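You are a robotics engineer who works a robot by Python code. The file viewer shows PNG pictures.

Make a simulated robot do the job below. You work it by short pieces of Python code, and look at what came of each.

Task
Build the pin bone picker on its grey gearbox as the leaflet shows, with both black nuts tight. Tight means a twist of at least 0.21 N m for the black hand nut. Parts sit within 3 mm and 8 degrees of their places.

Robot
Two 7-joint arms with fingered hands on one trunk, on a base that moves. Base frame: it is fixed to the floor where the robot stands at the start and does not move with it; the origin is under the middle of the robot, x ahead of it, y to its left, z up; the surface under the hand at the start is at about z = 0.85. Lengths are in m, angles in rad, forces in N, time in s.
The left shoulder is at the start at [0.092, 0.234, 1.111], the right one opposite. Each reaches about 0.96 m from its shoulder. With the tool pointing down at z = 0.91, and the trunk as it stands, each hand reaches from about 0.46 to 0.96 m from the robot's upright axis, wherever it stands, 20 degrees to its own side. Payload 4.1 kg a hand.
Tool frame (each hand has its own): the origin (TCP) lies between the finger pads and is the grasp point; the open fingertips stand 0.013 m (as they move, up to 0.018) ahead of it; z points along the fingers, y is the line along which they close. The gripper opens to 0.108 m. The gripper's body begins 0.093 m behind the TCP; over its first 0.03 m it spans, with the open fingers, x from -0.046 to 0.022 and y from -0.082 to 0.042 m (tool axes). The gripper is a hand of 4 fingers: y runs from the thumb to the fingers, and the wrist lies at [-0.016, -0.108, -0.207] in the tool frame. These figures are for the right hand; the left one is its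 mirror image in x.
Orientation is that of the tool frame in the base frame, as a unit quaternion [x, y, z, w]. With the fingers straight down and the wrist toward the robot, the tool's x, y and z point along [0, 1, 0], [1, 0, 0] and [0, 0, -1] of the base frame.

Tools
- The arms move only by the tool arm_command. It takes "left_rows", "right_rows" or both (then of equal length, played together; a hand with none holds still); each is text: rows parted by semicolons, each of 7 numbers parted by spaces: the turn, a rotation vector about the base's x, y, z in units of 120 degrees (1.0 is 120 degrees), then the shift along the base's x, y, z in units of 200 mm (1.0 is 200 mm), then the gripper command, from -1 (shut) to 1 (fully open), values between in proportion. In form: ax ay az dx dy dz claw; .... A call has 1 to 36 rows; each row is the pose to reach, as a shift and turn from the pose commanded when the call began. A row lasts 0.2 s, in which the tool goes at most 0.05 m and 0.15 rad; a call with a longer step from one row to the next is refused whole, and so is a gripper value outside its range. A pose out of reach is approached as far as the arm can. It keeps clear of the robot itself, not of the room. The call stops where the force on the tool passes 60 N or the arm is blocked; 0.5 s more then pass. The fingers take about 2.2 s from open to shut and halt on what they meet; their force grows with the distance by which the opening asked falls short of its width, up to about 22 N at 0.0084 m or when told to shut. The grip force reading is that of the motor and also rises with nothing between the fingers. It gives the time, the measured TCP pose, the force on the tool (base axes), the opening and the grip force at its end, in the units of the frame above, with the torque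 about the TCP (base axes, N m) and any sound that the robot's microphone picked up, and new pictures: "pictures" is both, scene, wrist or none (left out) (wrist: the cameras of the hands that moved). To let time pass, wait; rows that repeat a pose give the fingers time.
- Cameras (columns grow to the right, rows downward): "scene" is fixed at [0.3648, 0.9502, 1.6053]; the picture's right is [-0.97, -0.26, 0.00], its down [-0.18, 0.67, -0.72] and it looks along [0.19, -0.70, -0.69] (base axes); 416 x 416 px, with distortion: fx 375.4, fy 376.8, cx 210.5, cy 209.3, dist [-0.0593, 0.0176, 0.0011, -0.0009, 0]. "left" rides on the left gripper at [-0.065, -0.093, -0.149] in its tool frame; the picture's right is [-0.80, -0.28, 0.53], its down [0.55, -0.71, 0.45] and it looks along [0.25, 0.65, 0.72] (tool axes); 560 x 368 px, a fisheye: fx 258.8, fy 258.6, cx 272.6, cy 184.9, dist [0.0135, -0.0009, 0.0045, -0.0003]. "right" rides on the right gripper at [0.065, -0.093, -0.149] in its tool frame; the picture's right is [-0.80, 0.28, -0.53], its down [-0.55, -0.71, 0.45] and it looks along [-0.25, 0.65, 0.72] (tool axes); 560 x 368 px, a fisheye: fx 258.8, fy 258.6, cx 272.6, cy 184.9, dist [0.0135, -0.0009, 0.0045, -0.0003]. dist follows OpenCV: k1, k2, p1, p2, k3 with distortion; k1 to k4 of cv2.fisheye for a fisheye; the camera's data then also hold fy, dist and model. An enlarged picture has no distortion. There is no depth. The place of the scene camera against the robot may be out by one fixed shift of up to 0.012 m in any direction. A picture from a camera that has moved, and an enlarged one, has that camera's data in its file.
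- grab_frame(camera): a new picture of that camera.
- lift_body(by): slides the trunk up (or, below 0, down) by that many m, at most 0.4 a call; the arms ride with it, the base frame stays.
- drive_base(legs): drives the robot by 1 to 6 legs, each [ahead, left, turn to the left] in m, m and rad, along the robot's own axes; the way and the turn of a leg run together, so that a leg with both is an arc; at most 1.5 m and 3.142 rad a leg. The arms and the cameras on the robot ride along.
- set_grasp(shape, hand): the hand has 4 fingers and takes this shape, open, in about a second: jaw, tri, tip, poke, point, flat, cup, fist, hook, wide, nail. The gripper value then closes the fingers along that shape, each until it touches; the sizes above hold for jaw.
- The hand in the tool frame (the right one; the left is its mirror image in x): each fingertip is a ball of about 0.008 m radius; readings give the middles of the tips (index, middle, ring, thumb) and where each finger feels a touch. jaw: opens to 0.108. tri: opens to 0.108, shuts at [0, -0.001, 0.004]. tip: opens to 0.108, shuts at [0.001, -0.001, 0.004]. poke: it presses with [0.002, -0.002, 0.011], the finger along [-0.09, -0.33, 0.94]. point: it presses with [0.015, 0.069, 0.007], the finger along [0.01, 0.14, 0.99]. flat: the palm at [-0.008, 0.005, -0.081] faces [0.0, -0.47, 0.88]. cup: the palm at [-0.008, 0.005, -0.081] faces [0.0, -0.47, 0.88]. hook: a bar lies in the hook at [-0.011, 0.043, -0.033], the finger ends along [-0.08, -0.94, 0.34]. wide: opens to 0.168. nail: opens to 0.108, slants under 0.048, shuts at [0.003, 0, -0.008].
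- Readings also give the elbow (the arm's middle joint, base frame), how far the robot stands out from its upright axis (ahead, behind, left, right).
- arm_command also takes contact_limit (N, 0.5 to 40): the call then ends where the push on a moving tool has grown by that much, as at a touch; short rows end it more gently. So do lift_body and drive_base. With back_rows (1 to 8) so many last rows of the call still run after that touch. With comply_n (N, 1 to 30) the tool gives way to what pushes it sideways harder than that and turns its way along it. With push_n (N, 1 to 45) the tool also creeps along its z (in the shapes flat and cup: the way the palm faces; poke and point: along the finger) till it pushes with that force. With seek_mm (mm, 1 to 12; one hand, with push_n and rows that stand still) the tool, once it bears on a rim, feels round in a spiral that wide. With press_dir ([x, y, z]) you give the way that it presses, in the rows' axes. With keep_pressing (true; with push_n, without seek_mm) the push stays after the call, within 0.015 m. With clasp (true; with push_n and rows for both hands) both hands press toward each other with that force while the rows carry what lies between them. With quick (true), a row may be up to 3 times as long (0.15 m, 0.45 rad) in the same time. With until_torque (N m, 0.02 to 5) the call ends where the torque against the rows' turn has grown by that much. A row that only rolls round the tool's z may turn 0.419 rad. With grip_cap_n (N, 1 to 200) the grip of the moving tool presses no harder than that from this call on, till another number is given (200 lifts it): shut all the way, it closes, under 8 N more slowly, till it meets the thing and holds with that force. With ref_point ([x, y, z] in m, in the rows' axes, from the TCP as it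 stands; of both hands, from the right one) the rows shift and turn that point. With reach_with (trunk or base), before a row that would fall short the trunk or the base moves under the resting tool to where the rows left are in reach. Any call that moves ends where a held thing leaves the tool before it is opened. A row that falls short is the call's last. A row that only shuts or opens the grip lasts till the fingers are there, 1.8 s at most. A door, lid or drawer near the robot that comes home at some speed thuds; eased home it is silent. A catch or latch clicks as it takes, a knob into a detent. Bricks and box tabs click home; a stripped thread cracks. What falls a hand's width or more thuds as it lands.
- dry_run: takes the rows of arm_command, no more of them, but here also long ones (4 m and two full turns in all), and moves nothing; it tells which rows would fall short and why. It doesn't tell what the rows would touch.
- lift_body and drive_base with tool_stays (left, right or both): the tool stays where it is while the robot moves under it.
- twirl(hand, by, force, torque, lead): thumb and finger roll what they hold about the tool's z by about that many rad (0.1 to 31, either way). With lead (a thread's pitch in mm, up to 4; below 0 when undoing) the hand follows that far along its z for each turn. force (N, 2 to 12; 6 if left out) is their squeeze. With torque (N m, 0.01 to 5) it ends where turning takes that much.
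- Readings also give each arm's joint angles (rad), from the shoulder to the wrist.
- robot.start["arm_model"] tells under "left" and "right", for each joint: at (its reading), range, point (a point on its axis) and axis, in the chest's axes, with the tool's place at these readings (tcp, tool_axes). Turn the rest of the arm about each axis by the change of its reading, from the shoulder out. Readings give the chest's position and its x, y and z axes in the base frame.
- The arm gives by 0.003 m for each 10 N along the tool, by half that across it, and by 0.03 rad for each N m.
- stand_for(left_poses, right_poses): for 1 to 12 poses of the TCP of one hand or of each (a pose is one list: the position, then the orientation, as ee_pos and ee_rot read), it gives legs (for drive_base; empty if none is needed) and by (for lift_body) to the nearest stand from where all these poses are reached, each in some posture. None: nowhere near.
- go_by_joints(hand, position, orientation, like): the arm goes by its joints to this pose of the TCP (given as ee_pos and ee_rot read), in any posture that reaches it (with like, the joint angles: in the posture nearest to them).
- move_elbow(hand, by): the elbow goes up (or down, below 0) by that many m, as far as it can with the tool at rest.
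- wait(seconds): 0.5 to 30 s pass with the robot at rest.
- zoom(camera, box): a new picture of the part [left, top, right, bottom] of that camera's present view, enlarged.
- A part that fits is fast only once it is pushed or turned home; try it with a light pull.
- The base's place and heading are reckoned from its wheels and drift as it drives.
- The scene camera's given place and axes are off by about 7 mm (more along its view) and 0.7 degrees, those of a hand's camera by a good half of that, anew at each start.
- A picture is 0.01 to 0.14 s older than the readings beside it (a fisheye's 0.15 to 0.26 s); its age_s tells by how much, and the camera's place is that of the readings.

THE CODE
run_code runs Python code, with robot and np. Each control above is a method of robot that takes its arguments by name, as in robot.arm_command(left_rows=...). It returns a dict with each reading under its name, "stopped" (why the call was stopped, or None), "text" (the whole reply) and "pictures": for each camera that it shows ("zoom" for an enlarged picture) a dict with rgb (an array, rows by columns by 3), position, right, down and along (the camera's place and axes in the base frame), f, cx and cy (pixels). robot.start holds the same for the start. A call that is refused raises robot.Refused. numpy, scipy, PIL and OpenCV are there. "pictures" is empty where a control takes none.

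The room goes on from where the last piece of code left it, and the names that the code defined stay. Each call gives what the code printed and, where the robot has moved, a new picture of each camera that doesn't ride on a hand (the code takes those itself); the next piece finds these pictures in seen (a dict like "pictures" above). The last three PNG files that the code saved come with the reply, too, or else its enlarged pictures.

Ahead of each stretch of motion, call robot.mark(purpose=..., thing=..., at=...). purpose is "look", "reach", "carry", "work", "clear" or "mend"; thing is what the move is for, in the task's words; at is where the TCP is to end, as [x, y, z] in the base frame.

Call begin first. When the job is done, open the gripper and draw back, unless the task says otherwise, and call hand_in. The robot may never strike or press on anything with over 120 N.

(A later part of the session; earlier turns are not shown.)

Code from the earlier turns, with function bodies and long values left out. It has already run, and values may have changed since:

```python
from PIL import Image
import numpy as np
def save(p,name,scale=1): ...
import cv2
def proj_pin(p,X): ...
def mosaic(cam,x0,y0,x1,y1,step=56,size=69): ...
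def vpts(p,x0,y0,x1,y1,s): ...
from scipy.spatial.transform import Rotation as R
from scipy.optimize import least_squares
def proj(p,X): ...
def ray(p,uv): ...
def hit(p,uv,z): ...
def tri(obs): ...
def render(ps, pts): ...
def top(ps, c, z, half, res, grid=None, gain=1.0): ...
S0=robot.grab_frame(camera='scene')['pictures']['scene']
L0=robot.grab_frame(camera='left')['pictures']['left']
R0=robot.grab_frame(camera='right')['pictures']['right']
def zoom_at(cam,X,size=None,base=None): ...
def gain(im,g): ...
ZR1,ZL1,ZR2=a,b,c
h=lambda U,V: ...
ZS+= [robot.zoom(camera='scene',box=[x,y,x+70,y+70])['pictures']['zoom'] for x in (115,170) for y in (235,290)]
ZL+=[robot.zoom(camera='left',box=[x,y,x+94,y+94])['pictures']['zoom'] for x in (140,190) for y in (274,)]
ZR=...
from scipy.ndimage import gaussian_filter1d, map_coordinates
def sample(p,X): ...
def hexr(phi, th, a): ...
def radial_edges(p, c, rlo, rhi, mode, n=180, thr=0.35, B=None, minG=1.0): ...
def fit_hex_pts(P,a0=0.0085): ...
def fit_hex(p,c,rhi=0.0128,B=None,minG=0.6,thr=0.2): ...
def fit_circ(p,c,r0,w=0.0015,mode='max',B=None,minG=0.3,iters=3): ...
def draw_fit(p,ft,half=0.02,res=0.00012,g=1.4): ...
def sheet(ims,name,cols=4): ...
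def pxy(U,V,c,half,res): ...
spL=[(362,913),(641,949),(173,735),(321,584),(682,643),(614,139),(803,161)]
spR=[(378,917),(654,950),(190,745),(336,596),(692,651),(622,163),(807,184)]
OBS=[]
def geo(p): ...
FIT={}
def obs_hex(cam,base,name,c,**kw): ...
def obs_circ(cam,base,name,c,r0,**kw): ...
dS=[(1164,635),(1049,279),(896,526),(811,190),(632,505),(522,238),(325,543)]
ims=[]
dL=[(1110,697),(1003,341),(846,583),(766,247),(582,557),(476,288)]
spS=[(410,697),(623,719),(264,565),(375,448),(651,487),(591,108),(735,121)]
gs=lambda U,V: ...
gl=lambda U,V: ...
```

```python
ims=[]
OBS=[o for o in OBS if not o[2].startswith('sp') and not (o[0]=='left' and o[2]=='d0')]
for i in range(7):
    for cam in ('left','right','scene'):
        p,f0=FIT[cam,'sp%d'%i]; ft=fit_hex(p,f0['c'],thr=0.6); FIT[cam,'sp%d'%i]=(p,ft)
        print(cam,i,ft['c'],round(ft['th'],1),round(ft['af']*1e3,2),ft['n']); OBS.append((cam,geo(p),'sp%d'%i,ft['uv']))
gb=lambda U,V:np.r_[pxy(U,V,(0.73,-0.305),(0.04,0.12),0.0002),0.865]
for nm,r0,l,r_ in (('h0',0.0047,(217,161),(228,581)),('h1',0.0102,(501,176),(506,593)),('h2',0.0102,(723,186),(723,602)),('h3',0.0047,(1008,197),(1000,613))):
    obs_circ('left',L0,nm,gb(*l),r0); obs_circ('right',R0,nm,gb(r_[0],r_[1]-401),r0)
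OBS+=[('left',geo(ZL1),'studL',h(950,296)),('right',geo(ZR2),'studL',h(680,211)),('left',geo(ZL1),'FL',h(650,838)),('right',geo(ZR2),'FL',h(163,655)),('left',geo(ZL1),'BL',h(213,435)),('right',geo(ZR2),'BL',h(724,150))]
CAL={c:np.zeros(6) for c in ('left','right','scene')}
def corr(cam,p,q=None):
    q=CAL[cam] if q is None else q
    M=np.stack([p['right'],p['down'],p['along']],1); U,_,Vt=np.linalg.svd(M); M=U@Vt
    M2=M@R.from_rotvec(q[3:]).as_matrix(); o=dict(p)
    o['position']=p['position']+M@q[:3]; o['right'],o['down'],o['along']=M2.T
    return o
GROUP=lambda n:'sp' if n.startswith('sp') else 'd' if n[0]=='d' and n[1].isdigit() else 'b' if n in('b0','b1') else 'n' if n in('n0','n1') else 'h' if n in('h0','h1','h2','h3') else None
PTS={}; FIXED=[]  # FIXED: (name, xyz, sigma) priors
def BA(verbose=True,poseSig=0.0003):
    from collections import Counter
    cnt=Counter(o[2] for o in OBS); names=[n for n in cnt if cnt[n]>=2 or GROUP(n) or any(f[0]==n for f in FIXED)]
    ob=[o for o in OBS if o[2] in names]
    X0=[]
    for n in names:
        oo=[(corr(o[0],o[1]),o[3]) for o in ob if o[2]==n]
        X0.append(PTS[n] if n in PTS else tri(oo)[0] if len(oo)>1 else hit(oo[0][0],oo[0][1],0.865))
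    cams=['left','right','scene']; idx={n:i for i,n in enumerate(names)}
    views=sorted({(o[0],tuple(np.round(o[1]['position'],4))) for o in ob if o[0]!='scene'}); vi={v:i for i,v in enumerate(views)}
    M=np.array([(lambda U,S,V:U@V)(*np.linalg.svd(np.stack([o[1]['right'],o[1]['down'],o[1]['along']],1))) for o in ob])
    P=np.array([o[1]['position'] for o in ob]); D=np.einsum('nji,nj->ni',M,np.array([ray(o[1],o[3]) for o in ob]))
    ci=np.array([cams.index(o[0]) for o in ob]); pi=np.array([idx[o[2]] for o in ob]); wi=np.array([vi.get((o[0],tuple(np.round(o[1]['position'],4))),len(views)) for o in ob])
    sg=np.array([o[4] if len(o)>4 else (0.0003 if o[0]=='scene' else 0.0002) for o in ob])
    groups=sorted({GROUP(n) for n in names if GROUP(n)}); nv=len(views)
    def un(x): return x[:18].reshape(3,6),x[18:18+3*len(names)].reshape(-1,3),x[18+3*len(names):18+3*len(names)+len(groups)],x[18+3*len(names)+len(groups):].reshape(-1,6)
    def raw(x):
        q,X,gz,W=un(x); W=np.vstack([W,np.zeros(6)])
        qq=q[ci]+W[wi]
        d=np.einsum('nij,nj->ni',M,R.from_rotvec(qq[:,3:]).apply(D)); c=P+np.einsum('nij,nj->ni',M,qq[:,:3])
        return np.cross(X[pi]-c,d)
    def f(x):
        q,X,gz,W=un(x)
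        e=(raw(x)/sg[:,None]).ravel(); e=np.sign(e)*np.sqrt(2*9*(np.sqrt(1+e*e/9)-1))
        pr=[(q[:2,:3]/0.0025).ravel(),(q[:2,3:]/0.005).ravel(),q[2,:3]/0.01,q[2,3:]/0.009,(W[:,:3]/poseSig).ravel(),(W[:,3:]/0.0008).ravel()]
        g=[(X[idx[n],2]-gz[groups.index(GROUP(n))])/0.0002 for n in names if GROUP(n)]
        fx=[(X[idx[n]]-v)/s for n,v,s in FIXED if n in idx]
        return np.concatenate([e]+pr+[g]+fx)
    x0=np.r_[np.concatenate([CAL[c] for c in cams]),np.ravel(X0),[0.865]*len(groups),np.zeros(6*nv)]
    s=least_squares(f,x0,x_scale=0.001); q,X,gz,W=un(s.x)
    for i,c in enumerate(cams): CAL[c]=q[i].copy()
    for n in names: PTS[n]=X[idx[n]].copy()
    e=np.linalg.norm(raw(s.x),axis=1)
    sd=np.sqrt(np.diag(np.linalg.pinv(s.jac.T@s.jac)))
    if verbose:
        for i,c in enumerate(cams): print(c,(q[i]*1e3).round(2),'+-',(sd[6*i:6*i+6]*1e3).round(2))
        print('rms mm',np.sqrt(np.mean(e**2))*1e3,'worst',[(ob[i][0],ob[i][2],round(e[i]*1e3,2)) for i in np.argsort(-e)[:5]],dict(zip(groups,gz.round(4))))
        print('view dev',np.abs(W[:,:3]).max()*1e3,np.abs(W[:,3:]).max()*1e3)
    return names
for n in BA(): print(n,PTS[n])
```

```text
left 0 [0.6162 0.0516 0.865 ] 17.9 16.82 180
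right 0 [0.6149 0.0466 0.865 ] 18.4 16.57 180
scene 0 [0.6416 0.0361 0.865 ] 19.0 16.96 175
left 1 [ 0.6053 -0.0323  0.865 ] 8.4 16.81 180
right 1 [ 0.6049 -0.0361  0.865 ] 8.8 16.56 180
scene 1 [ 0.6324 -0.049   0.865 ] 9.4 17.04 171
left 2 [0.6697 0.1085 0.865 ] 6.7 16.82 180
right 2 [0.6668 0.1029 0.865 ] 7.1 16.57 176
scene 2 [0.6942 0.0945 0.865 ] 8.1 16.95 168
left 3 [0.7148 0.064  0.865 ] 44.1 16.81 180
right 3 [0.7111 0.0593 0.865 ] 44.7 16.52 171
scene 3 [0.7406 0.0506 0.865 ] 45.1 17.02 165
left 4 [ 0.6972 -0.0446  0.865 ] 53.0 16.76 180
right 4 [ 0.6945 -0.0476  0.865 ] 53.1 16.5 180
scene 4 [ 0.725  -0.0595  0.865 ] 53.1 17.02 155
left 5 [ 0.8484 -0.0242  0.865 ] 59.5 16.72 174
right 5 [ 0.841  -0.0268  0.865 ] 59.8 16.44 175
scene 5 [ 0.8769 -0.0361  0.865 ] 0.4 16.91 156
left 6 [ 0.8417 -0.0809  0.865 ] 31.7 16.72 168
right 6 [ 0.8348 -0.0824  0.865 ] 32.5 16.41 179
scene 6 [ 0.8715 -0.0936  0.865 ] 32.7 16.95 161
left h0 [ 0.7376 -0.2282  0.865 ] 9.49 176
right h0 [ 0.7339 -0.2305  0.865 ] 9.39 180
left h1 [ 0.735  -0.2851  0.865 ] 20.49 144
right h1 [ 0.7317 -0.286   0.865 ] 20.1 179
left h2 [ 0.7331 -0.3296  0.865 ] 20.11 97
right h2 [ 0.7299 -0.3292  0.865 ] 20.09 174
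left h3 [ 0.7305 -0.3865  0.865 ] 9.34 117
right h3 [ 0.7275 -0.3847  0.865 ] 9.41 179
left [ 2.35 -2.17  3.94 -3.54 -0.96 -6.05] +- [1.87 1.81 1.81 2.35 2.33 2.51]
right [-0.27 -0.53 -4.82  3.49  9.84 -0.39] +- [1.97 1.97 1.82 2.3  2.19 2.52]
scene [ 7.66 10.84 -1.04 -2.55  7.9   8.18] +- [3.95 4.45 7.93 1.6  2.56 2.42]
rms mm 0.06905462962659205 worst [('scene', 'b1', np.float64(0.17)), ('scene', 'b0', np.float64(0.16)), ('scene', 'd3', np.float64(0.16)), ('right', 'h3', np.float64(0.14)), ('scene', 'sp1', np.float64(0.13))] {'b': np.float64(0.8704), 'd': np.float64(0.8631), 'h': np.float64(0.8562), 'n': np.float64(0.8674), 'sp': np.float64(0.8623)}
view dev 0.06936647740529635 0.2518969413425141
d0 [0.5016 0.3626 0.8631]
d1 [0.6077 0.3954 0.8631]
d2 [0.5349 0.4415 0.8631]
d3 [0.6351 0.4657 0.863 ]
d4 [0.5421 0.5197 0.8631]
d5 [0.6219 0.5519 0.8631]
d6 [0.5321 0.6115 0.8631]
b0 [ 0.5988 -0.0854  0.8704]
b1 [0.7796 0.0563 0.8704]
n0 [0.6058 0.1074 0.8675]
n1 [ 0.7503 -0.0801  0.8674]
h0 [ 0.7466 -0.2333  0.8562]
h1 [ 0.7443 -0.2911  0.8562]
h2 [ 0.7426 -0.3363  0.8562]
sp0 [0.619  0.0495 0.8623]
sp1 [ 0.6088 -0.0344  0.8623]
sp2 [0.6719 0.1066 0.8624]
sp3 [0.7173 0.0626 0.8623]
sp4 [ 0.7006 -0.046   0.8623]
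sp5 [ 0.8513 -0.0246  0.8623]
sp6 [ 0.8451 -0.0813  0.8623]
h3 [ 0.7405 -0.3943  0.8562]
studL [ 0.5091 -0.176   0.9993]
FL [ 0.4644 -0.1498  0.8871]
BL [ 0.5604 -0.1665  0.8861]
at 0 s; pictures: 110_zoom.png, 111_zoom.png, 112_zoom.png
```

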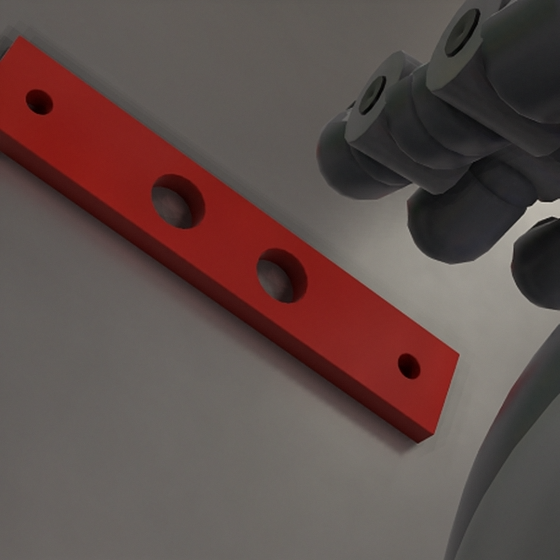

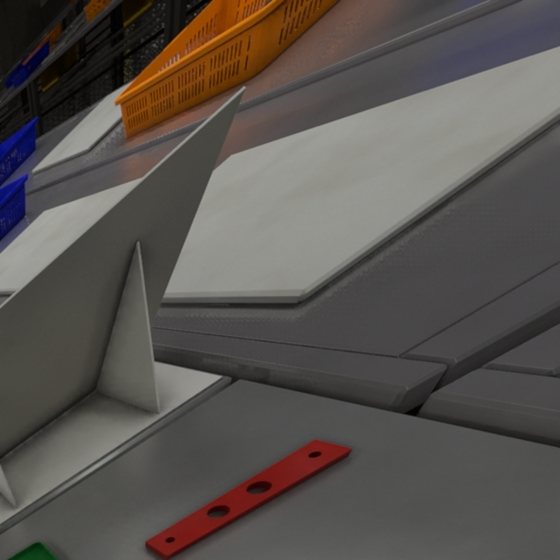

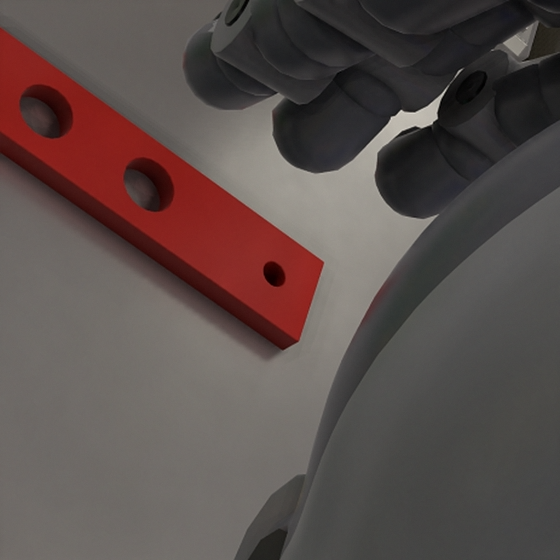

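```python
a=corr('right',ZR1); c_=corr('right',ZR2); b=corr('left',ZL1)
zg=0.8866
def hexfrom(pts,z,p):
    P=np.array([hit(p,h(*u),z)[:2] for u in pts]); 
    f=lambda q:np.concatenate([P[k]-q[:2]-q[3]*np.array([np.cos(q[2]+k*np.pi/3),np.sin(q[2]+k*np.pi/3)]) for k in range(len(P))])
    s=min((least_squares(f,[*P.mean(0),t,0.009]) for t in (0,1,2,3)),key=lambda s:s.cost)
    return s.x[:2],np.degrees(s.x[2])%60,s.x[3]*np.sqrt(3),np.abs(s.fun).max()
A=hexfrom([(358,420),(380,485),(450,488)],zg,a);B=hexfrom([(657,555),(614,616),(636,680),(707,682)],zg,a);print(A,B)
def onaxis(p,uv,xy):
    d=ray(p,uv); t=np.dot(np.array(xy)-p['position'][:2],d[:2])/np.dot(d[:2],d[:2]); return p['position']+t*d
print('tops',onaxis(a,h(640,266),A[0]),onaxis(a,h(962,521),B[0]))
for z in (0.965,0.97,0.975):
    print(z,hexfrom([(552,239),(496,305),(523,382),(605,391)],z,a),hexfrom([(853,476),(804,548),(832,626),(912,630)],z,a))
print('shoulder',tri([(b,h(838,372)),(c_,h(652,271))]))
print('foot',hit(b,h(540,871),0.85),onaxis(b,h(540,871),PTS['FL'][:2]))
# side views: vertical plane through a part, square to the view
def side(p,c,hw=0.035,z0=-0.03,z1=0.012,res=0.00012,g=1.5):
    d=np.array(c[:2])-p['position'][:2]; d/=np.linalg.norm(d); e=np.array([d[1],-d[0],0])
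    s,zz=np.meshgrid(np.arange(-hw,hw,res),np.arange(z1,z0,-res))
    im=gain(render([p],np.array(c)+s[...,None]*e+zz[...,None]*np.array([0,0,1.])),g).copy()
    for k in np.arange(np.ceil(z0/0.005),z1/0.005): 
        r_=int((z1-k*0.005)/res); im[min(r_,len(im)-1),::6]=255; cv2.putText(im,'%d'%(k*5),(0,r_),0,0.4,(255,255,0))
    return im
sheet([side(corr(cm,FIT[cm,n][0]),PTS[n]) for cm,n in (('scene','sp0'),('scene','b1'),('scene','n1'),('left','d3'),('scene','d1'),('right','h1'))],'a.png',3)
```

```text
(array([ 0.4994, -0.2334]), np.float64(50.71430404337846), np.float64(0.01600690837593381), np.float64(8.123744523136356e-05)) (array([ 0.4915, -0.2784]), np.float64(50.74734482662174), np.float64(0.016401484123170544), np.float64(0.000352270117010976))
tops [ 0.4995 -0.2332  0.9932] [ 0.4918 -0.2782  0.9921]
0.965 (array([ 0.5001, -0.2337]), np.float64(49.493887544954816), np.float64(0.016008320645630344), np.float64(4.6507816062331744e-05)) (array([ 0.4919, -0.2791]), np.float64(49.67642889647082), np.float64(0.016369780991047137), np.float64(0.00020905573759413408))
0.97 (array([ 0.4987, -0.2331]), np.float64(49.49388754582059), np.float64(0.015725845859868814), np.float64(4.5687162473296086e-05)) (array([ 0.4907, -0.2776]), np.float64(49.67642888324483), np.float64(0.016080928048391483), np.float64(0.00020536684385381626))
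0.975 (array([ 0.4973, -0.2324]), np.float64(49.49388754695599), np.float64(0.015443371072231236), np.float64(4.486650788615605e-05)) (array([ 0.4895, -0.2762]), np.float64(49.67642889457171), np.float64(0.01579207512300863), np.float64(0.0002016779523914317))
shoulder (array([ 0.5088, -0.176 ,  0.9777]), array([0., 0.]))
foot [ 0.4646 -0.1494  0.85  ] [ 0.4646 -0.1498  0.8491]
at 0 s; pictures: a.png
```

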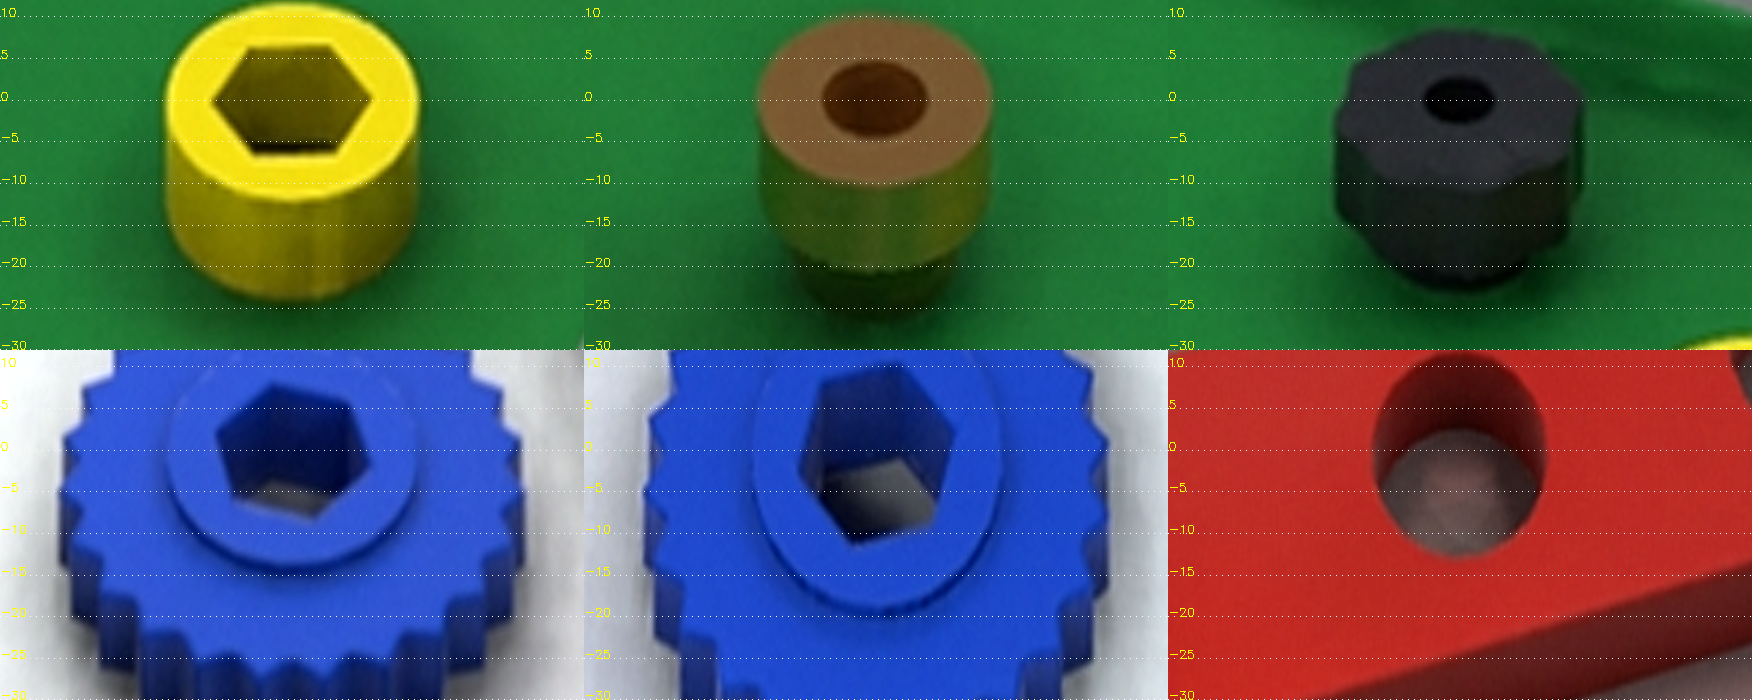

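```python
RB=np.array([[0,1,0],[1,0,0],[0,0,-1.]])
def Ry(deg): return R.from_euler('z',deg,degrees=True)*R.from_matrix(RB)
ST=dict(robot.start)
def pose(hand): return np.array(ST[hand+'_ee_pos']),R.from_quat(ST[hand+'_ee_rot'])
def rowstr(dp,dr,g): return ' '.join('%.5f'%v for v in (*(dr/np.radians(120)),*(dp/0.2),g))
def dry(hand,poses):
    p0,r0=pose(hand)
    rows=';'.join(rowstr(np.array(p)-p0,(Ry(y)*r0.inv()).as_rotvec(),0) for p,y in poses)
    return robot.dry_run(**{hand+'_rows':rows})['text']
print(dry('left',[((0.5,0.36,0.95),-12),((0.5,0.36,0.865),-12),((0.53,0.61,0.865),15),((0.53,0.3,1.03),0),((0.5,-0.233,1.03),-33),((0.492,-0.278,0.915),-33),((0.492,-0.278,1.03),-33),((0.85,-0.08,0.865),-50),((0.85,-0.02,0.865),-20),((0.61,-0.03,0.865),-15)]))
print(dry('right',[((0.55,-0.5,1.08),40),((0.55,-0.5,1.08),70),((0.743,-0.314,0.865),-2),((0.496,-0.256,1.03),-10),((0.509,-0.176,1.0),-10),((0.482,-0.335,1.0),-10)]))
for i in range(7):
    p=corr('scene',FIT['scene','d%d'%i][0]); c=PTS['d%d'%i]; ft=fit_hex(p,c,thr=0.3)
    ph=np.radians(np.arange(0,360,0.25)); cc=c-[0,0,0.002]
    X=cc+0.0268*np.stack([np.cos(ph),np.sin(ph),0*ph],-1); I,_=sample(p,X[None]); I=I[0]
    bl=I[:,2]-I[:,0]; d=c[:2]-p['position'][:2]; far=(np.cos(ph)*d[0]+np.sin(ph)*d[1])/np.linalg.norm(d)>0.5
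    s=[abs(np.sum((bl[far]-bl[far].mean())*np.exp(1j*n*ph[far]))) for n in range(18,32)]; n=18+int(np.argmax(s))
    phs=np.degrees(np.angle(np.sum((bl[far]-bl[far].mean())*np.exp(1j*24*ph[far]))))/24
    print(i,round(ft['th'],1),round(ft['af']*1e3,2),n,round((phs-ft['th'])%15,1))
```

```text
left hand would fall short: row 5, 6, 7, 8 (row 5: the arm would meet the other arm; short by 0.018 m and 0.017 rad; another posture of the arm reaches the last pose; with reach_with the robot looks for a place from which the rows are in reach)
left fingertips at the last pose, as now bent (base frame): [[0.666, -0.053, 0.861], [0.672, -0.035, 0.861], [0.677, -0.017, 0.865], [0.552, -0.006, 0.863]]
right hand would fall short: row 1, 2, 3 (row 1: joint 7 at its end (1 is at the shoulder); short by 0.119 m and 0.349 rad; another posture of the arm reaches the last pose; with reach_with the robot looks for a place from which the rows are in reach)
right fingertips at the last pose, as now bent (base frame): [[0.542, -0.336, 0.997], [0.539, -0.355, 0.997], [0.536, -0.373, 1.001], [0.419, -0.331, 0.999]]
0 9.6 16.9 24 7.5
1 36.9 16.91 24 7.3
2 28.9 16.91 24 7.6
3 24.5 16.88 24 7.4
4 11.4 16.9 24 8.0
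5 3.2 16.81 24 7.1
6 38.7 16.88 24 7.4
at 0 s; pictures: scene
```

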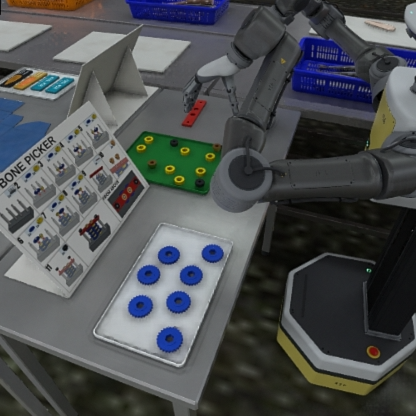

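```python
am=robot.start['arm_model']
for hnd in ('left','right'):
    print(hnd,am[hnd].keys() if hasattr(am[hnd],'keys') else type(am[hnd]))
print(am['left']); print(am['right'])
for p,y in (((0.6,-0.55,1.08),0),((0.6,-0.55,1.08),15),((0.65,-0.55,1.08),20),((0.55,-0.6,1.08),10),((0.7,-0.5,1.08),30)):
    print(p,y,dry('right',[(p,y)]).split('\n')[0])
for p in ((0.5,0.36,0.865),(0.53,0.61,0.865),(0.62,0.55,0.865),(0.62,0.05,0.865),(0.72,0.06,0.865)):
    print(p,[ (y,'short' not in dry('left',[(p,y)]).split('\n')[0]) for y in (-70,-55,-40,-20,0,20,40)])
```

```text
left dict_keys(['at', 'range', 'point', 'axis', 'slides', 'tcp', 'tool_axes'])
right dict_keys(['at', 'range', 'point', 'axis', 'slides', 'tcp', 'tool_axes'])
{'at': [1.44304, 0.83165, -0.68539, 2.22529, 1.25995, -2.01551, 1.47323], 'range': [[-1.15192, 2.96706], [-0.40143, 2.56563], [-2.56563, 2.56563], [0.03491, 2.51327], [-2.86234, 2.86234], [-2.00713, 2.00713], [-3.00197, 3.00197]], 'point': [[0.0657, 0.1665, 0.0004], [0.0872, 0.2345, 0.0186], [0.1854, 0.2939, 0.0241], [0.4275, 0.4092, 0.0538], [0.4367, 0.3131, 0.1071], [0.4452, 0.1178, 0.2353], [0.4786, 0.1178, 0.1916]], 'axis': [[0.0012, -0.9556, -0.2948], [0.1236, -0.2924, 0.9483], [-0.8548, -0.5168, -0.0479], [0.312, -0.4379, -0.8431], [0.1914, 0.8982, -0.3957], [-0.7906, -0.0978, -0.6045], [-0.6074, 0.0005, 0.7944]], 'slides': [False, False, False, False, False, False, False], 'tcp': [0.5549, 0.1015, 0.0292], 'tool_axes': [[0.0, 1.0, -0.0007], [1.0, 0.0, 0.007], [0.007, -0.0007, -1.0]]}
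{'at': [1.22749, 1.34181, -0.48328, 2.03418, -1.73381, 1.7284, -2.23734], 'range': [[-1.15192, 2.96706], [-0.40143, 2.56563], [-2.56563, 2.56563], [0.03491, 2.51327], [-2.86234, 2.86234], [-2.00713, 2.00713], [-3.00197, 3.00197]], 'point': [[0.0657, -0.1648, 0.0007], [0.0861, -0.2341, 0.0146], [0.1406, -0.3346, 0.0256], [0.2892, -0.5555, 0.0701], [0.3533, -0.492, 0.1335], [0.4002, -0.2774, 0.2134], [0.4336, -0.2775, 0.1697]], 'axis': [[-0.0012, -0.9551, 0.2963], [-0.3331, -0.279, -0.9007], [0.4749, -0.8749, 0.0954], [-0.5666, -0.221, 0.7938], [0.3901, 0.7766, 0.4947], [-0.6242, 0.618, -0.4779], [0.6073, -0.0011, -0.7945]], 'slides': [False, False, False, False, False, False, False], 'tcp': [0.5098, -0.2615, 0.0072], 'tool_axes': [[0.0004, 1.0, -0.001], [1.0, -0.0004, 0.0068], [0.0068, -0.0011, -1.0]]}
(0.6, -0.55, 1.08) 0 right hand would fall short: row 1 (row 1: joint 7 at its end (1 is at the shoulder); short by 0.033 m and 0.0 rad; another posture of the arm reaches the last pose; with reach_with the robot looks for a place from which the rows are in reach)
(0.6, -0.55, 1.08) 15 right hand would fall short: row 1 (row 1: joint 7 at its end (1 is at the shoulder); short by 0.107 m and 0.087 rad; another posture of the arm reaches the last pose; with reach_with the robot looks for a place from which the rows are in reach)
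(0.65, -0.55, 1.08) 20 right hand would fall short: row 1 (row 1: joint 7 at its end (1 is at the shoulder); short by 0.133 m and 0.157 rad; another posture of the arm reaches the last pose; with reach_with the robot looks for a place from which the rows are in reach)
(0.55, -0.6, 1.08) 10 right hand would fall short: row 1 (row 1: joint 7 at its end (1 is at the shoulder); short by 0.117 m and 0.07 rad; another posture of the arm reaches the last pose; with reach_with the robot looks for a place from which the rows are in reach)
(0.7, -0.5, 1.08) 30 right hand would fall short: row 1 (row 1: joint 7 at its end (1 is at the shoulder); short by 0.142 m and 0.262 rad; another posture of the arm reaches the last pose; with reach_with the robot looks for a place from which the rows are in reach)
(0.5, 0.36, 0.865) [(-70, True), (-55, True), (-40, True), (-20, True), (0, True), (20, False), (40, False)]
(0.53, 0.61, 0.865) [(-70, True), (-55, True), (-40, True), (-20, True), (0, True), (20, True), (40, True)]
(0.62, 0.55, 0.865) [(-70, True), (-55, True), (-40, True), (-20, True), (0, True), (20, True), (40, True)]
(0.62, 0.05, 0.865) [(-70, True), (-55, True), (-40, True), (-20, True), (0, True), (20, True), (40, True)]
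(0.72, 0.06, 0.865) [(-70, True), (-55, True), (-40, True), (-20, True), (0, True), (20, True), (40, True)]
at 0 s; pictures: scene
```

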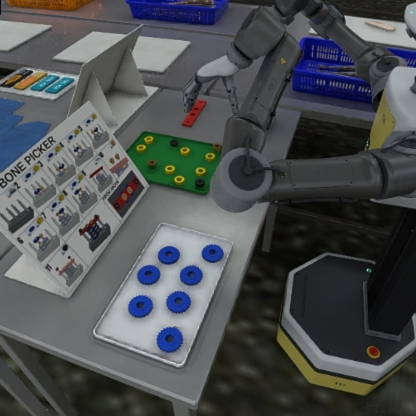

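```python
def dry2(lp,rp):
    out={}
    for hand,poses in (('left',lp),('right',rp)):
        p0,r0=pose(hand)
        out[hand+'_rows']=';'.join(rowstr(np.array(p)-p0,(Ry(y)*r0.inv()).as_rotvec(),0) for p,y in poses)
    return robot.dry_run(**out)['text']
for park in (((0.70,-0.52,1.08),-25),((0.68,-0.48,1.08),-20),((0.72,-0.45,1.08),-15)):
  for yw in (-25,-40):
    lp=[((0.61,-0.03,0.95),-12),((0.61,-0.03,0.865),-12),((0.58,-0.1,1.03),-20),((0.492,-0.278,1.03),yw),((0.492,-0.278,0.915),yw),((0.492,-0.278,1.03),yw),((0.85,-0.08,0.865),-50)]
    print(park,yw,dry2(lp,[park]*len(lp)).split('\n')[0::2])
def FK(hand,q):
    m=am[hand]; Rr=np.eye(3); t=np.zeros(3); pts=[]
    for i in range(7):
        a=np.array(m['axis'][i]); a/=np.linalg.norm(a); p=np.array(m['point'][i]); pts.append(Rr@p+t)
        Ri=R.from_rotvec(a*(q[i]-m['at'][i])).as_matrix(); t=t+Rr@(p-Ri@p); Rr=Rr@Ri
    return Rr@np.array(m['tcp'])+t,Rr@np.array(m['tool_axes']).T,np.array(pts)
def IK(hand,p,yaw,q0,chest=np.array([0.0052,-0.001,1.0937])):
    rg=np.array(am[hand]['range']); Rt=Ry(yaw).as_matrix()
    def f(q):
        t,Rr,_=FK(hand,q); u=(q-rg.mean(1))/((rg[:,1]-rg[:,0])/2)
        return np.r_[(t+chest-p)*1000,R.from_matrix(Rr@Rt.T).as_rotvec()*300,u**4*0.5]
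    s=least_squares(f,q0); return s.x,np.minimum(s.x-rg[:,0],rg[:,1]-s.x).min(),FK(hand,s.x)[2][3]+chest
for p,y in (((0.492,-0.278,1.03),-25),((0.492,-0.278,1.03),-40),((0.492,-0.278,0.915),-25),((0.5,0.36,0.865),-5),((0.53,0.3,1.0),-10),((0.85,-0.08,0.865),-45)):
    print(p,y,IK('left',np.array(p),y,np.array(am['left']['at'])))
for p,y in (((0.7,-0.52,1.08),-25),((0.743,-0.314,0.865),-2),((0.496,-0.256,1.03),-10),((0.482,-0.335,1.0),-10),((0.482,-0.335,1.0),-70),((0.509,-0.176,1.0),-10),((0.6,0.107,0.87),0)):
    print(p,y,IK('right',np.array(p),y,np.array(am['right']['at'])))
```

```text
((0.7, -0.52, 1.08), -25) -25 ['left hand would fall short: row 7 (row 7: the arm is stretched; short by 0.011 m and 0.017 rad; no clear posture reaches the last pose from here; it does with the base 0.1 m ahead and 0.0 to the left; it does with the tool turned by [-0.052, -0.524, 0.0] rad about the base axes; with reach_with the robot looks for a place from which the rows are in reach)', 'right fingertips at the last pose, as now bent (base frame): [[0.757, -0.537, 1.077], [0.75, -0.555, 1.077], [0.742, -0.571, 1.081], [0.64, -0.5, 1.079]]']
((0.7, -0.52, 1.08), -25) -40 ['left hand would fall short: row 7 (row 7: the arm is stretched; short by 0.012 m and 0.0 rad; no clear posture reaches the last pose from here; it does with the base 0.1 m ahead and 0.0 to the left; it does with the tool turned by [-0.052, -0.524, 0.0] rad about the base axes; with reach_with the robot looks for a place from which the rows are in reach)', 'right fingertips at the last pose, as now bent (base frame): [[0.757, -0.537, 1.077], [0.75, -0.555, 1.077], [0.742, -0.571, 1.081], [0.64, -0.5, 1.079]]']
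((0.68, -0.48, 1.08), -20) -25 ['left hand would fall short: row 7 (row 7: the arm is stretched; short by 0.012 m and 0.017 rad; no clear posture reaches the last pose from here; it does with the base 0.1 m ahead and 0.0 to the left; it does with the tool turned by [-0.052, -0.524, 0.0] rad about the base axes; with reach_with the robot looks for a place from which the rows are in reach)', 'right fingertips at the last pose, as now bent (base frame): [[0.738, -0.492, 1.077], [0.733, -0.51, 1.077], [0.727, -0.527, 1.081], [0.618, -0.465, 1.079]]']
((0.68, -0.48, 1.08), -20) -40 ['left hand would fall short: row 7 (row 7: the arm is stretched; short by 0.012 m and 0.0 rad; no clear posture reaches the last pose from here; it does with the base 0.1 m ahead and 0.0 to the left; it does with the tool turned by [-0.052, -0.524, 0.0] rad about the base axes; with reach_with the robot looks for a place from which the rows are in reach)', 'right fingertips at the last pose, as now bent (base frame): [[0.738, -0.492, 1.077], [0.733, -0.51, 1.077], [0.727, -0.527, 1.081], [0.618, -0.465, 1.079]]']
((0.72, -0.45, 1.08), -15) -25 ['left hand would fall short: row 7 (row 7: the arm is stretched; short by 0.012 m and 0.017 rad; no clear posture reaches the last pose from here; it does with the base 0.1 m ahead and 0.0 to the left; it does with the tool turned by [-0.052, -0.524, 0.0] rad about the base axes; with reach_with the robot looks for a place from which the rows are in reach)', 'right fingertips at the last pose, as now bent (base frame): [[0.779, -0.457, 1.077], [0.775, -0.475, 1.077], [0.771, -0.492, 1.081], [0.657, -0.44, 1.079]]']
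((0.72, -0.45, 1.08), -15) -40 ['left hand would fall short: row 7 (row 7: the arm is stretched; short by 0.012 m and 0.0 rad; no clear posture reaches the last pose from here; it does with the base 0.1 m ahead and 0.0 to the left; it does with the tool turned by [-0.052, -0.524, 0.0] rad about the base axes; with reach_with the robot looks for a place from which the rows are in reach)', 'right fingertips at the last pose, as now bent (base frame): [[0.779, -0.457, 1.077], [0.775, -0.475, 1.077], [0.771, -0.492, 1.081], [0.657, -0.44, 1.079]]']
(0.492, -0.278, 1.03) -25 (array([ 2.0857,  0.239 , -1.4711,  1.767 ,  1.3208, -1.2211,  1.6584]), np.float64(0.6404583110281864), array([0.4184, 0.1214, 1.2919]))
(0.492, -0.278, 1.03) -40 (array([ 1.9916,  0.2808, -1.4116,  1.7898,  1.277 , -1.1328,  1.3903]), np.float64(0.6822451556567998), array([0.4368, 0.146 , 1.267 ]))
(0.492, -0.278, 0.915) -25 (array([ 1.8844,  0.1486, -1.5764,  1.7954,  1.0615, -1.2252,  1.781 ]), np.float64(0.5500733151480213), array([0.4467, 0.1119, 1.2066]))
(0.5, 0.36, 0.865) -5 (array([ 0.2317,  1.4795, -0.3973,  2.4659,  0.8408, -1.1548,  1.0362]), np.float64(0.04738971954011717), array([0.1404, 0.6158, 1.058 ]))
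(0.53, 0.3, 1.0) -10 (array([ 0.829 ,  1.4938, -0.5334,  2.4432,  1.2471, -1.3484,  1.0177]), np.float64(0.07007595348647078), array([0.22  , 0.5967, 1.1231]))
(0.85, -0.08, 0.865) -45 (array([ 1.5694,  0.0572, -1.1622,  0.3673,  1.5789, -0.9152, -0.238 ]), np.float64(0.33234328678515784), array([0.4573, 0.1144, 1.0924]))
(0.7, -0.52, 1.08) -25 (array([ 1.6813,  1.4606, -1.4814,  1.1929, -1.6248,  1.1916, -2.5827]), np.float64(0.4192329207822483), array([ 0.272 , -0.5489,  1.2404]))
(0.743, -0.314, 0.865) -2 (array([ 1.4835,  1.1531, -1.5961,  1.3731, -1.7649,  0.7939, -2.4135]), np.float64(0.5885144768830184), array([ 0.3667, -0.4966,  1.1701]))
(0.496, -0.256, 1.03) -10 (array([ 1.8769,  1.5243, -1.5014,  2.2168, -1.7312,  1.3298, -1.8338]), np.float64(0.2964403798820947), array([ 0.2425, -0.5499,  1.2736]))
(0.482, -0.335, 1.0) -10 (array([ 1.4264,  1.7488, -1.1478,  2.2367, -1.7624,  1.2518, -2.0496]), np.float64(0.2765359324190788), array([ 0.1681, -0.5929,  1.2261]))
(0.482, -0.335, 1.0) -70 (array([ 2.1308,  1.3745, -1.9673,  2.1106, -1.6429,  1.671 , -0.9207]), np.float64(0.33611173089547863), array([ 0.2711, -0.5082,  1.3183]))
(0.509, -0.176, 1.0) -10 (array([ 1.9523,  1.2476, -1.6114,  2.1965, -1.7963,  1.3274, -1.5639]), np.float64(0.31681816789845163), array([ 0.3219, -0.4828,  1.298 ]))
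(0.6, 0.107, 0.87) 0 (array([ 1.8687,  0.3936, -1.6995,  1.5323, -1.9139,  1.1647, -1.4704]), np.float64(0.7949934758111793), array([ 0.4596, -0.2032,  1.2282]))
at 0 s; pictures: scene
```

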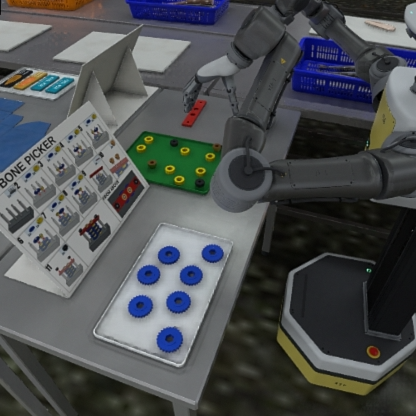

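```python
def upd(r):
    for k,v in r.items():
        if k not in('pictures',): ST[k]=v
    return r
robot.mark(purpose='reach',thing='yellow spacer and blue disc',at=[0.845,-0.081,0.865])
r1=upd(robot.set_grasp(shape='tri',hand='right')); print(r1['text'])
r2=upd(robot.set_grasp(shape='tri',hand='left')); print(r2['text'])
Image.fromarray(top([corr('left',p) for p in ZL],(0.72,0.01),0.8623,(0.19,0.15),0.0003,0.05,1.5)).save('a.png')
Image.fromarray(top([corr('right',p) for p in ZR],(0.72,0.01),0.8623,(0.19,0.15),0.0003,0.05,1.5)).save('b.png')
S1=robot.grab_frame(camera='scene')['pictures']['scene']
save(robot.zoom(camera='scene',box=[170,40,270,140])['pictures']['zoom'],'c.png',2)
```

```text
time_s: 0.9
left_ee_pos: [0.5629, 0.0988, 1.1189]
left_ee_rot: [0.707, 0.707, 0.0, 0.0]
left_force: [-0.4, -0.4, 0.6]
left_moment: [0.01, 0.03, 0.01]
left_width: 0.1077
left_grasp_force: 0.0
left_shape: jaw
left_fingertips: [[-0.0093, 0.0614, 0.0042], [0.0095, 0.0622, 0.0036], [0.0279, 0.0621, 0.0002], [0.008, -0.0605, 0.0024]]
left_joint angles: [1.445, 0.831, -0.686, 2.224, 1.26, -2.016, 1.473]
left_elbow: [0.4347, 0.4084, 1.1465]
right_ee_pos: [0.5192, -0.2633, 1.0956]
right_ee_rot: [0.707, 0.707, 0.0, -0.001]
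right_force: [0.6, 0.1, -0.3]
right_moment: [-0.03, 0.0, 0.02]
right_width: 0.1055
right_grasp_force: 0.1
right_shape: tri
right_fingertips: [[0.0099, 0.0608, 0.0037], [-0.0101, 0.0624, 0.0037], [-0.0268, -0.0082, -0.0585], [-0.0062, -0.0609, 0.0019]]
right_joint angles: [1.227, 1.342, -0.483, 2.033, -1.733, 1.728, -2.238]
right_elbow: [0.2933, -0.5586, 1.1595]
trunk travel left (down, up): [-0.6, 0.34]
robot x, y, heading: [0.0008, 0.0002, -0.002]
stands out: [0.646, 0.289, 0.485, 0.637]
chest position: [0.0052, -0.001, 1.0937]
chest axes: [[1.0, 0.0, -0.0039], [0.0, 1.0, 0.0008], [0.0039, -0.0008, 1.0]]
time_s: 1.8
left_ee_pos: [0.5629, 0.0989, 1.1189]
left_ee_rot: [0.707, 0.707, 0.0, 0.0]
left_force: [0.5, 0.0, -0.5]
left_moment: [-0.03, -0.03, -0.02]
left_width: 0.1053
left_grasp_force: 0.0
left_shape: tri
left_fingertips: [[-0.0093, 0.0606, 0.004], [0.0095, 0.0622, 0.0036], [0.0262, -0.0073, -0.0575], [0.008, -0.0605, 0.0024]]
left_joint angles: [1.445, 0.831, -0.686, 2.224, 1.26, -2.016, 1.473]
left_elbow: [0.4347, 0.4084, 1.1465]
right_ee_pos: [0.5193, -0.2632, 1.0955]
right_ee_rot: [0.707, 0.707, 0.0, -0.001]
right_force: [-0.1, 0.0, 0.5]
right_moment: [-0.01, -0.01, -0.01]
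right_width: 0.1055
right_grasp_force: 0.1
right_shape: tri
right_fingertips: [[0.0099, 0.0608, 0.0037], [-0.0101, 0.0624, 0.0037], [-0.0267, -0.0074, -0.0589], [-0.0062, -0.0609, 0.0019]]
right_joint angles: [1.227, 1.342, -0.483, 2.033, -1.733, 1.728, -2.238]
right_elbow: [0.2951, -0.5588, 1.1632]
trunk travel left (down, up): [-0.6, 0.34]
robot x, y, heading: [0.0008, 0.0002, -0.002]
stands out: [0.646, 0.289, 0.485, 0.637]
chest position: [0.0052, -0.001, 1.0937]
chest axes: [[1.0, 0.0, -0.0039], [0.0, 1.0, 0.0008], [0.0039, -0.0008, 1.0]]
at 2 s; pictures: scene, a.png, b.png, c.png
```

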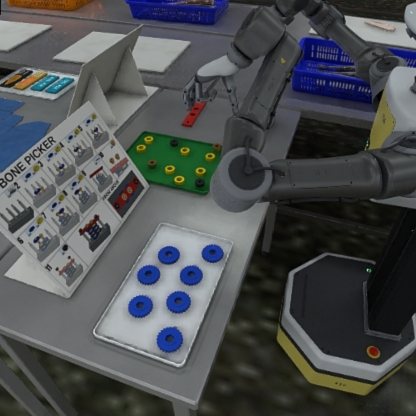

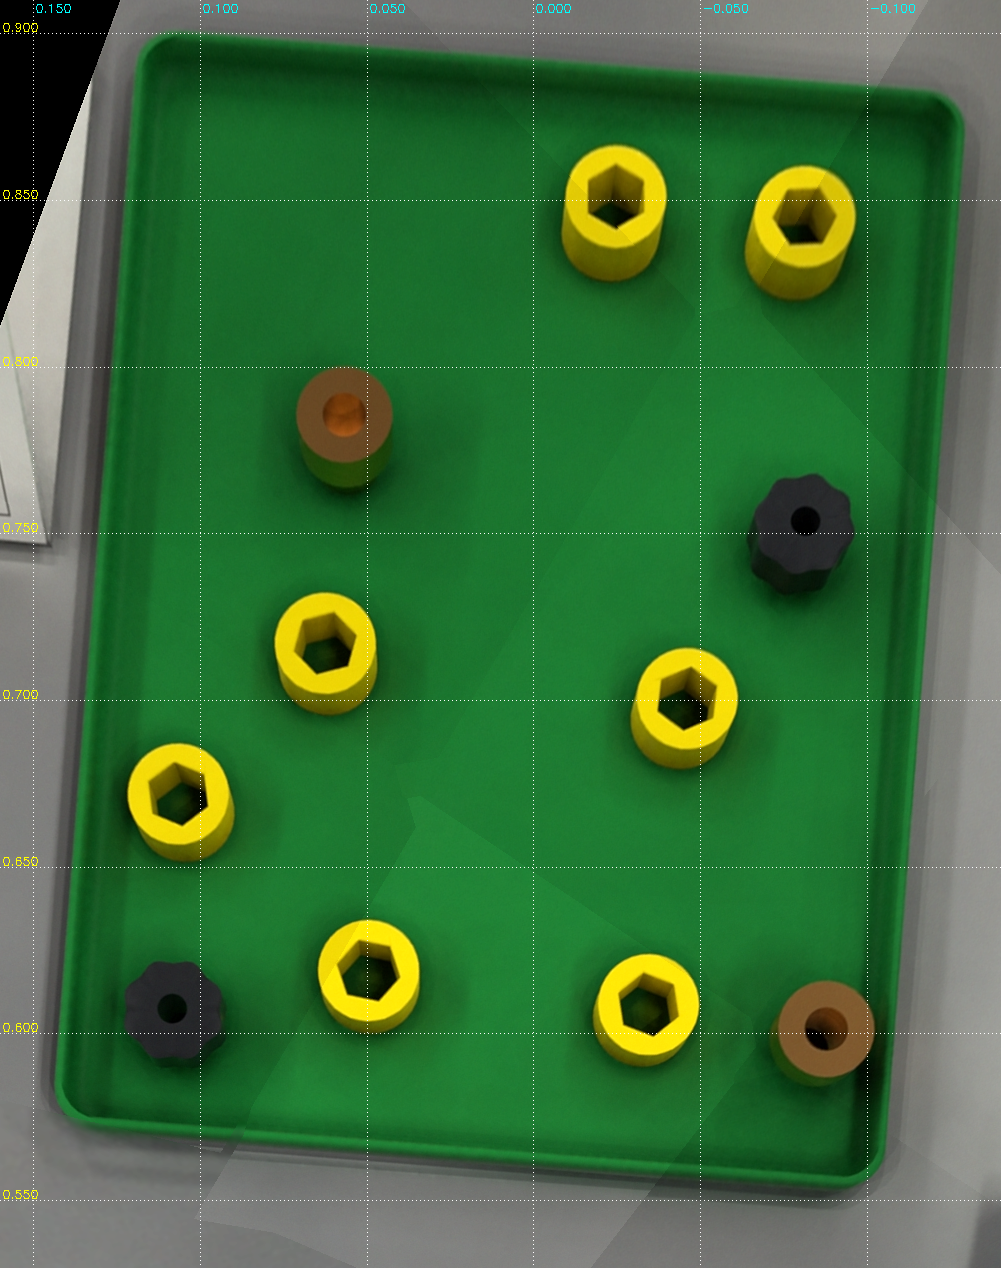

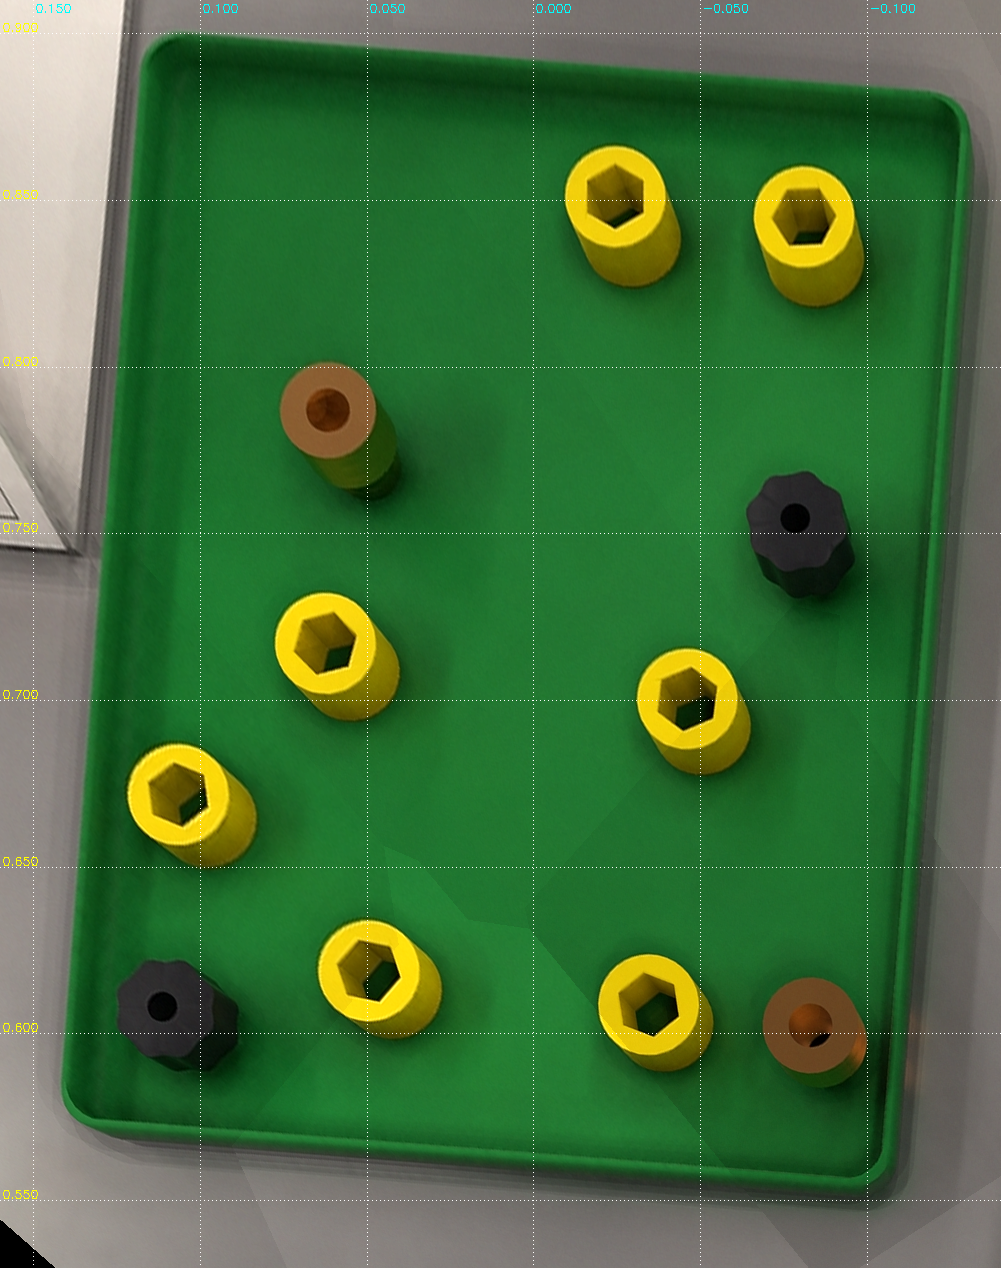

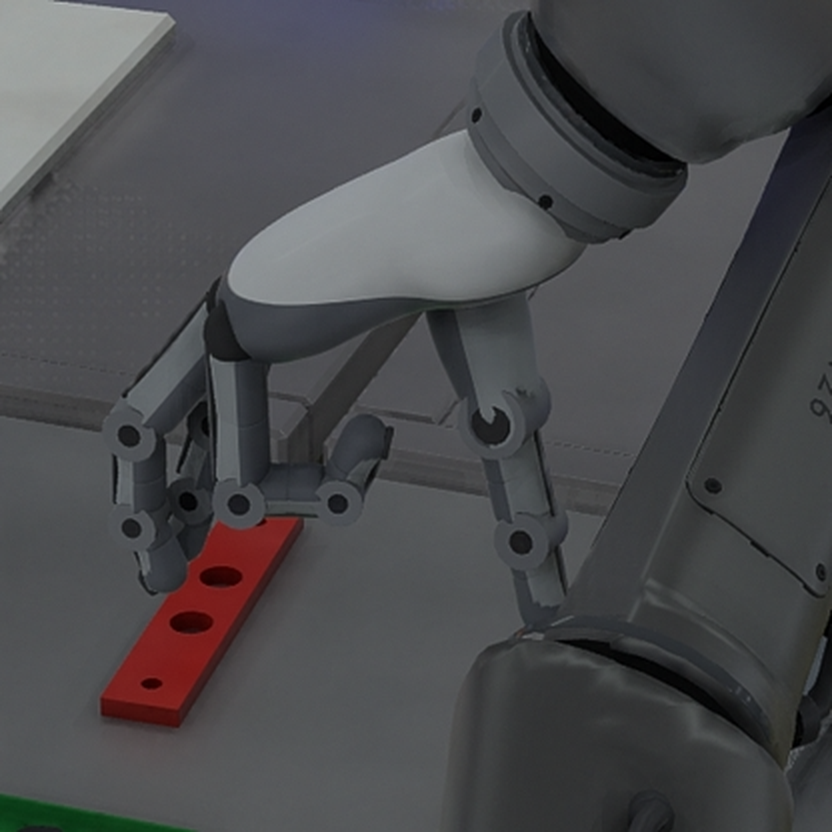

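```python
Image.fromarray(np.vstack([top([corr('scene',p) for p in ZS]+[corr('scene',S0)],(0.57,0.49),0.863,(0.13,0.2),0.0004,0.05,1.2),top([corr('left',p) for p in ZL],(0.57,0.49),0.863,(0.13,0.2),0.0004,0.05,1.2)])).save('a.png')
```

```text
at 2 s; pictures: a.png
```

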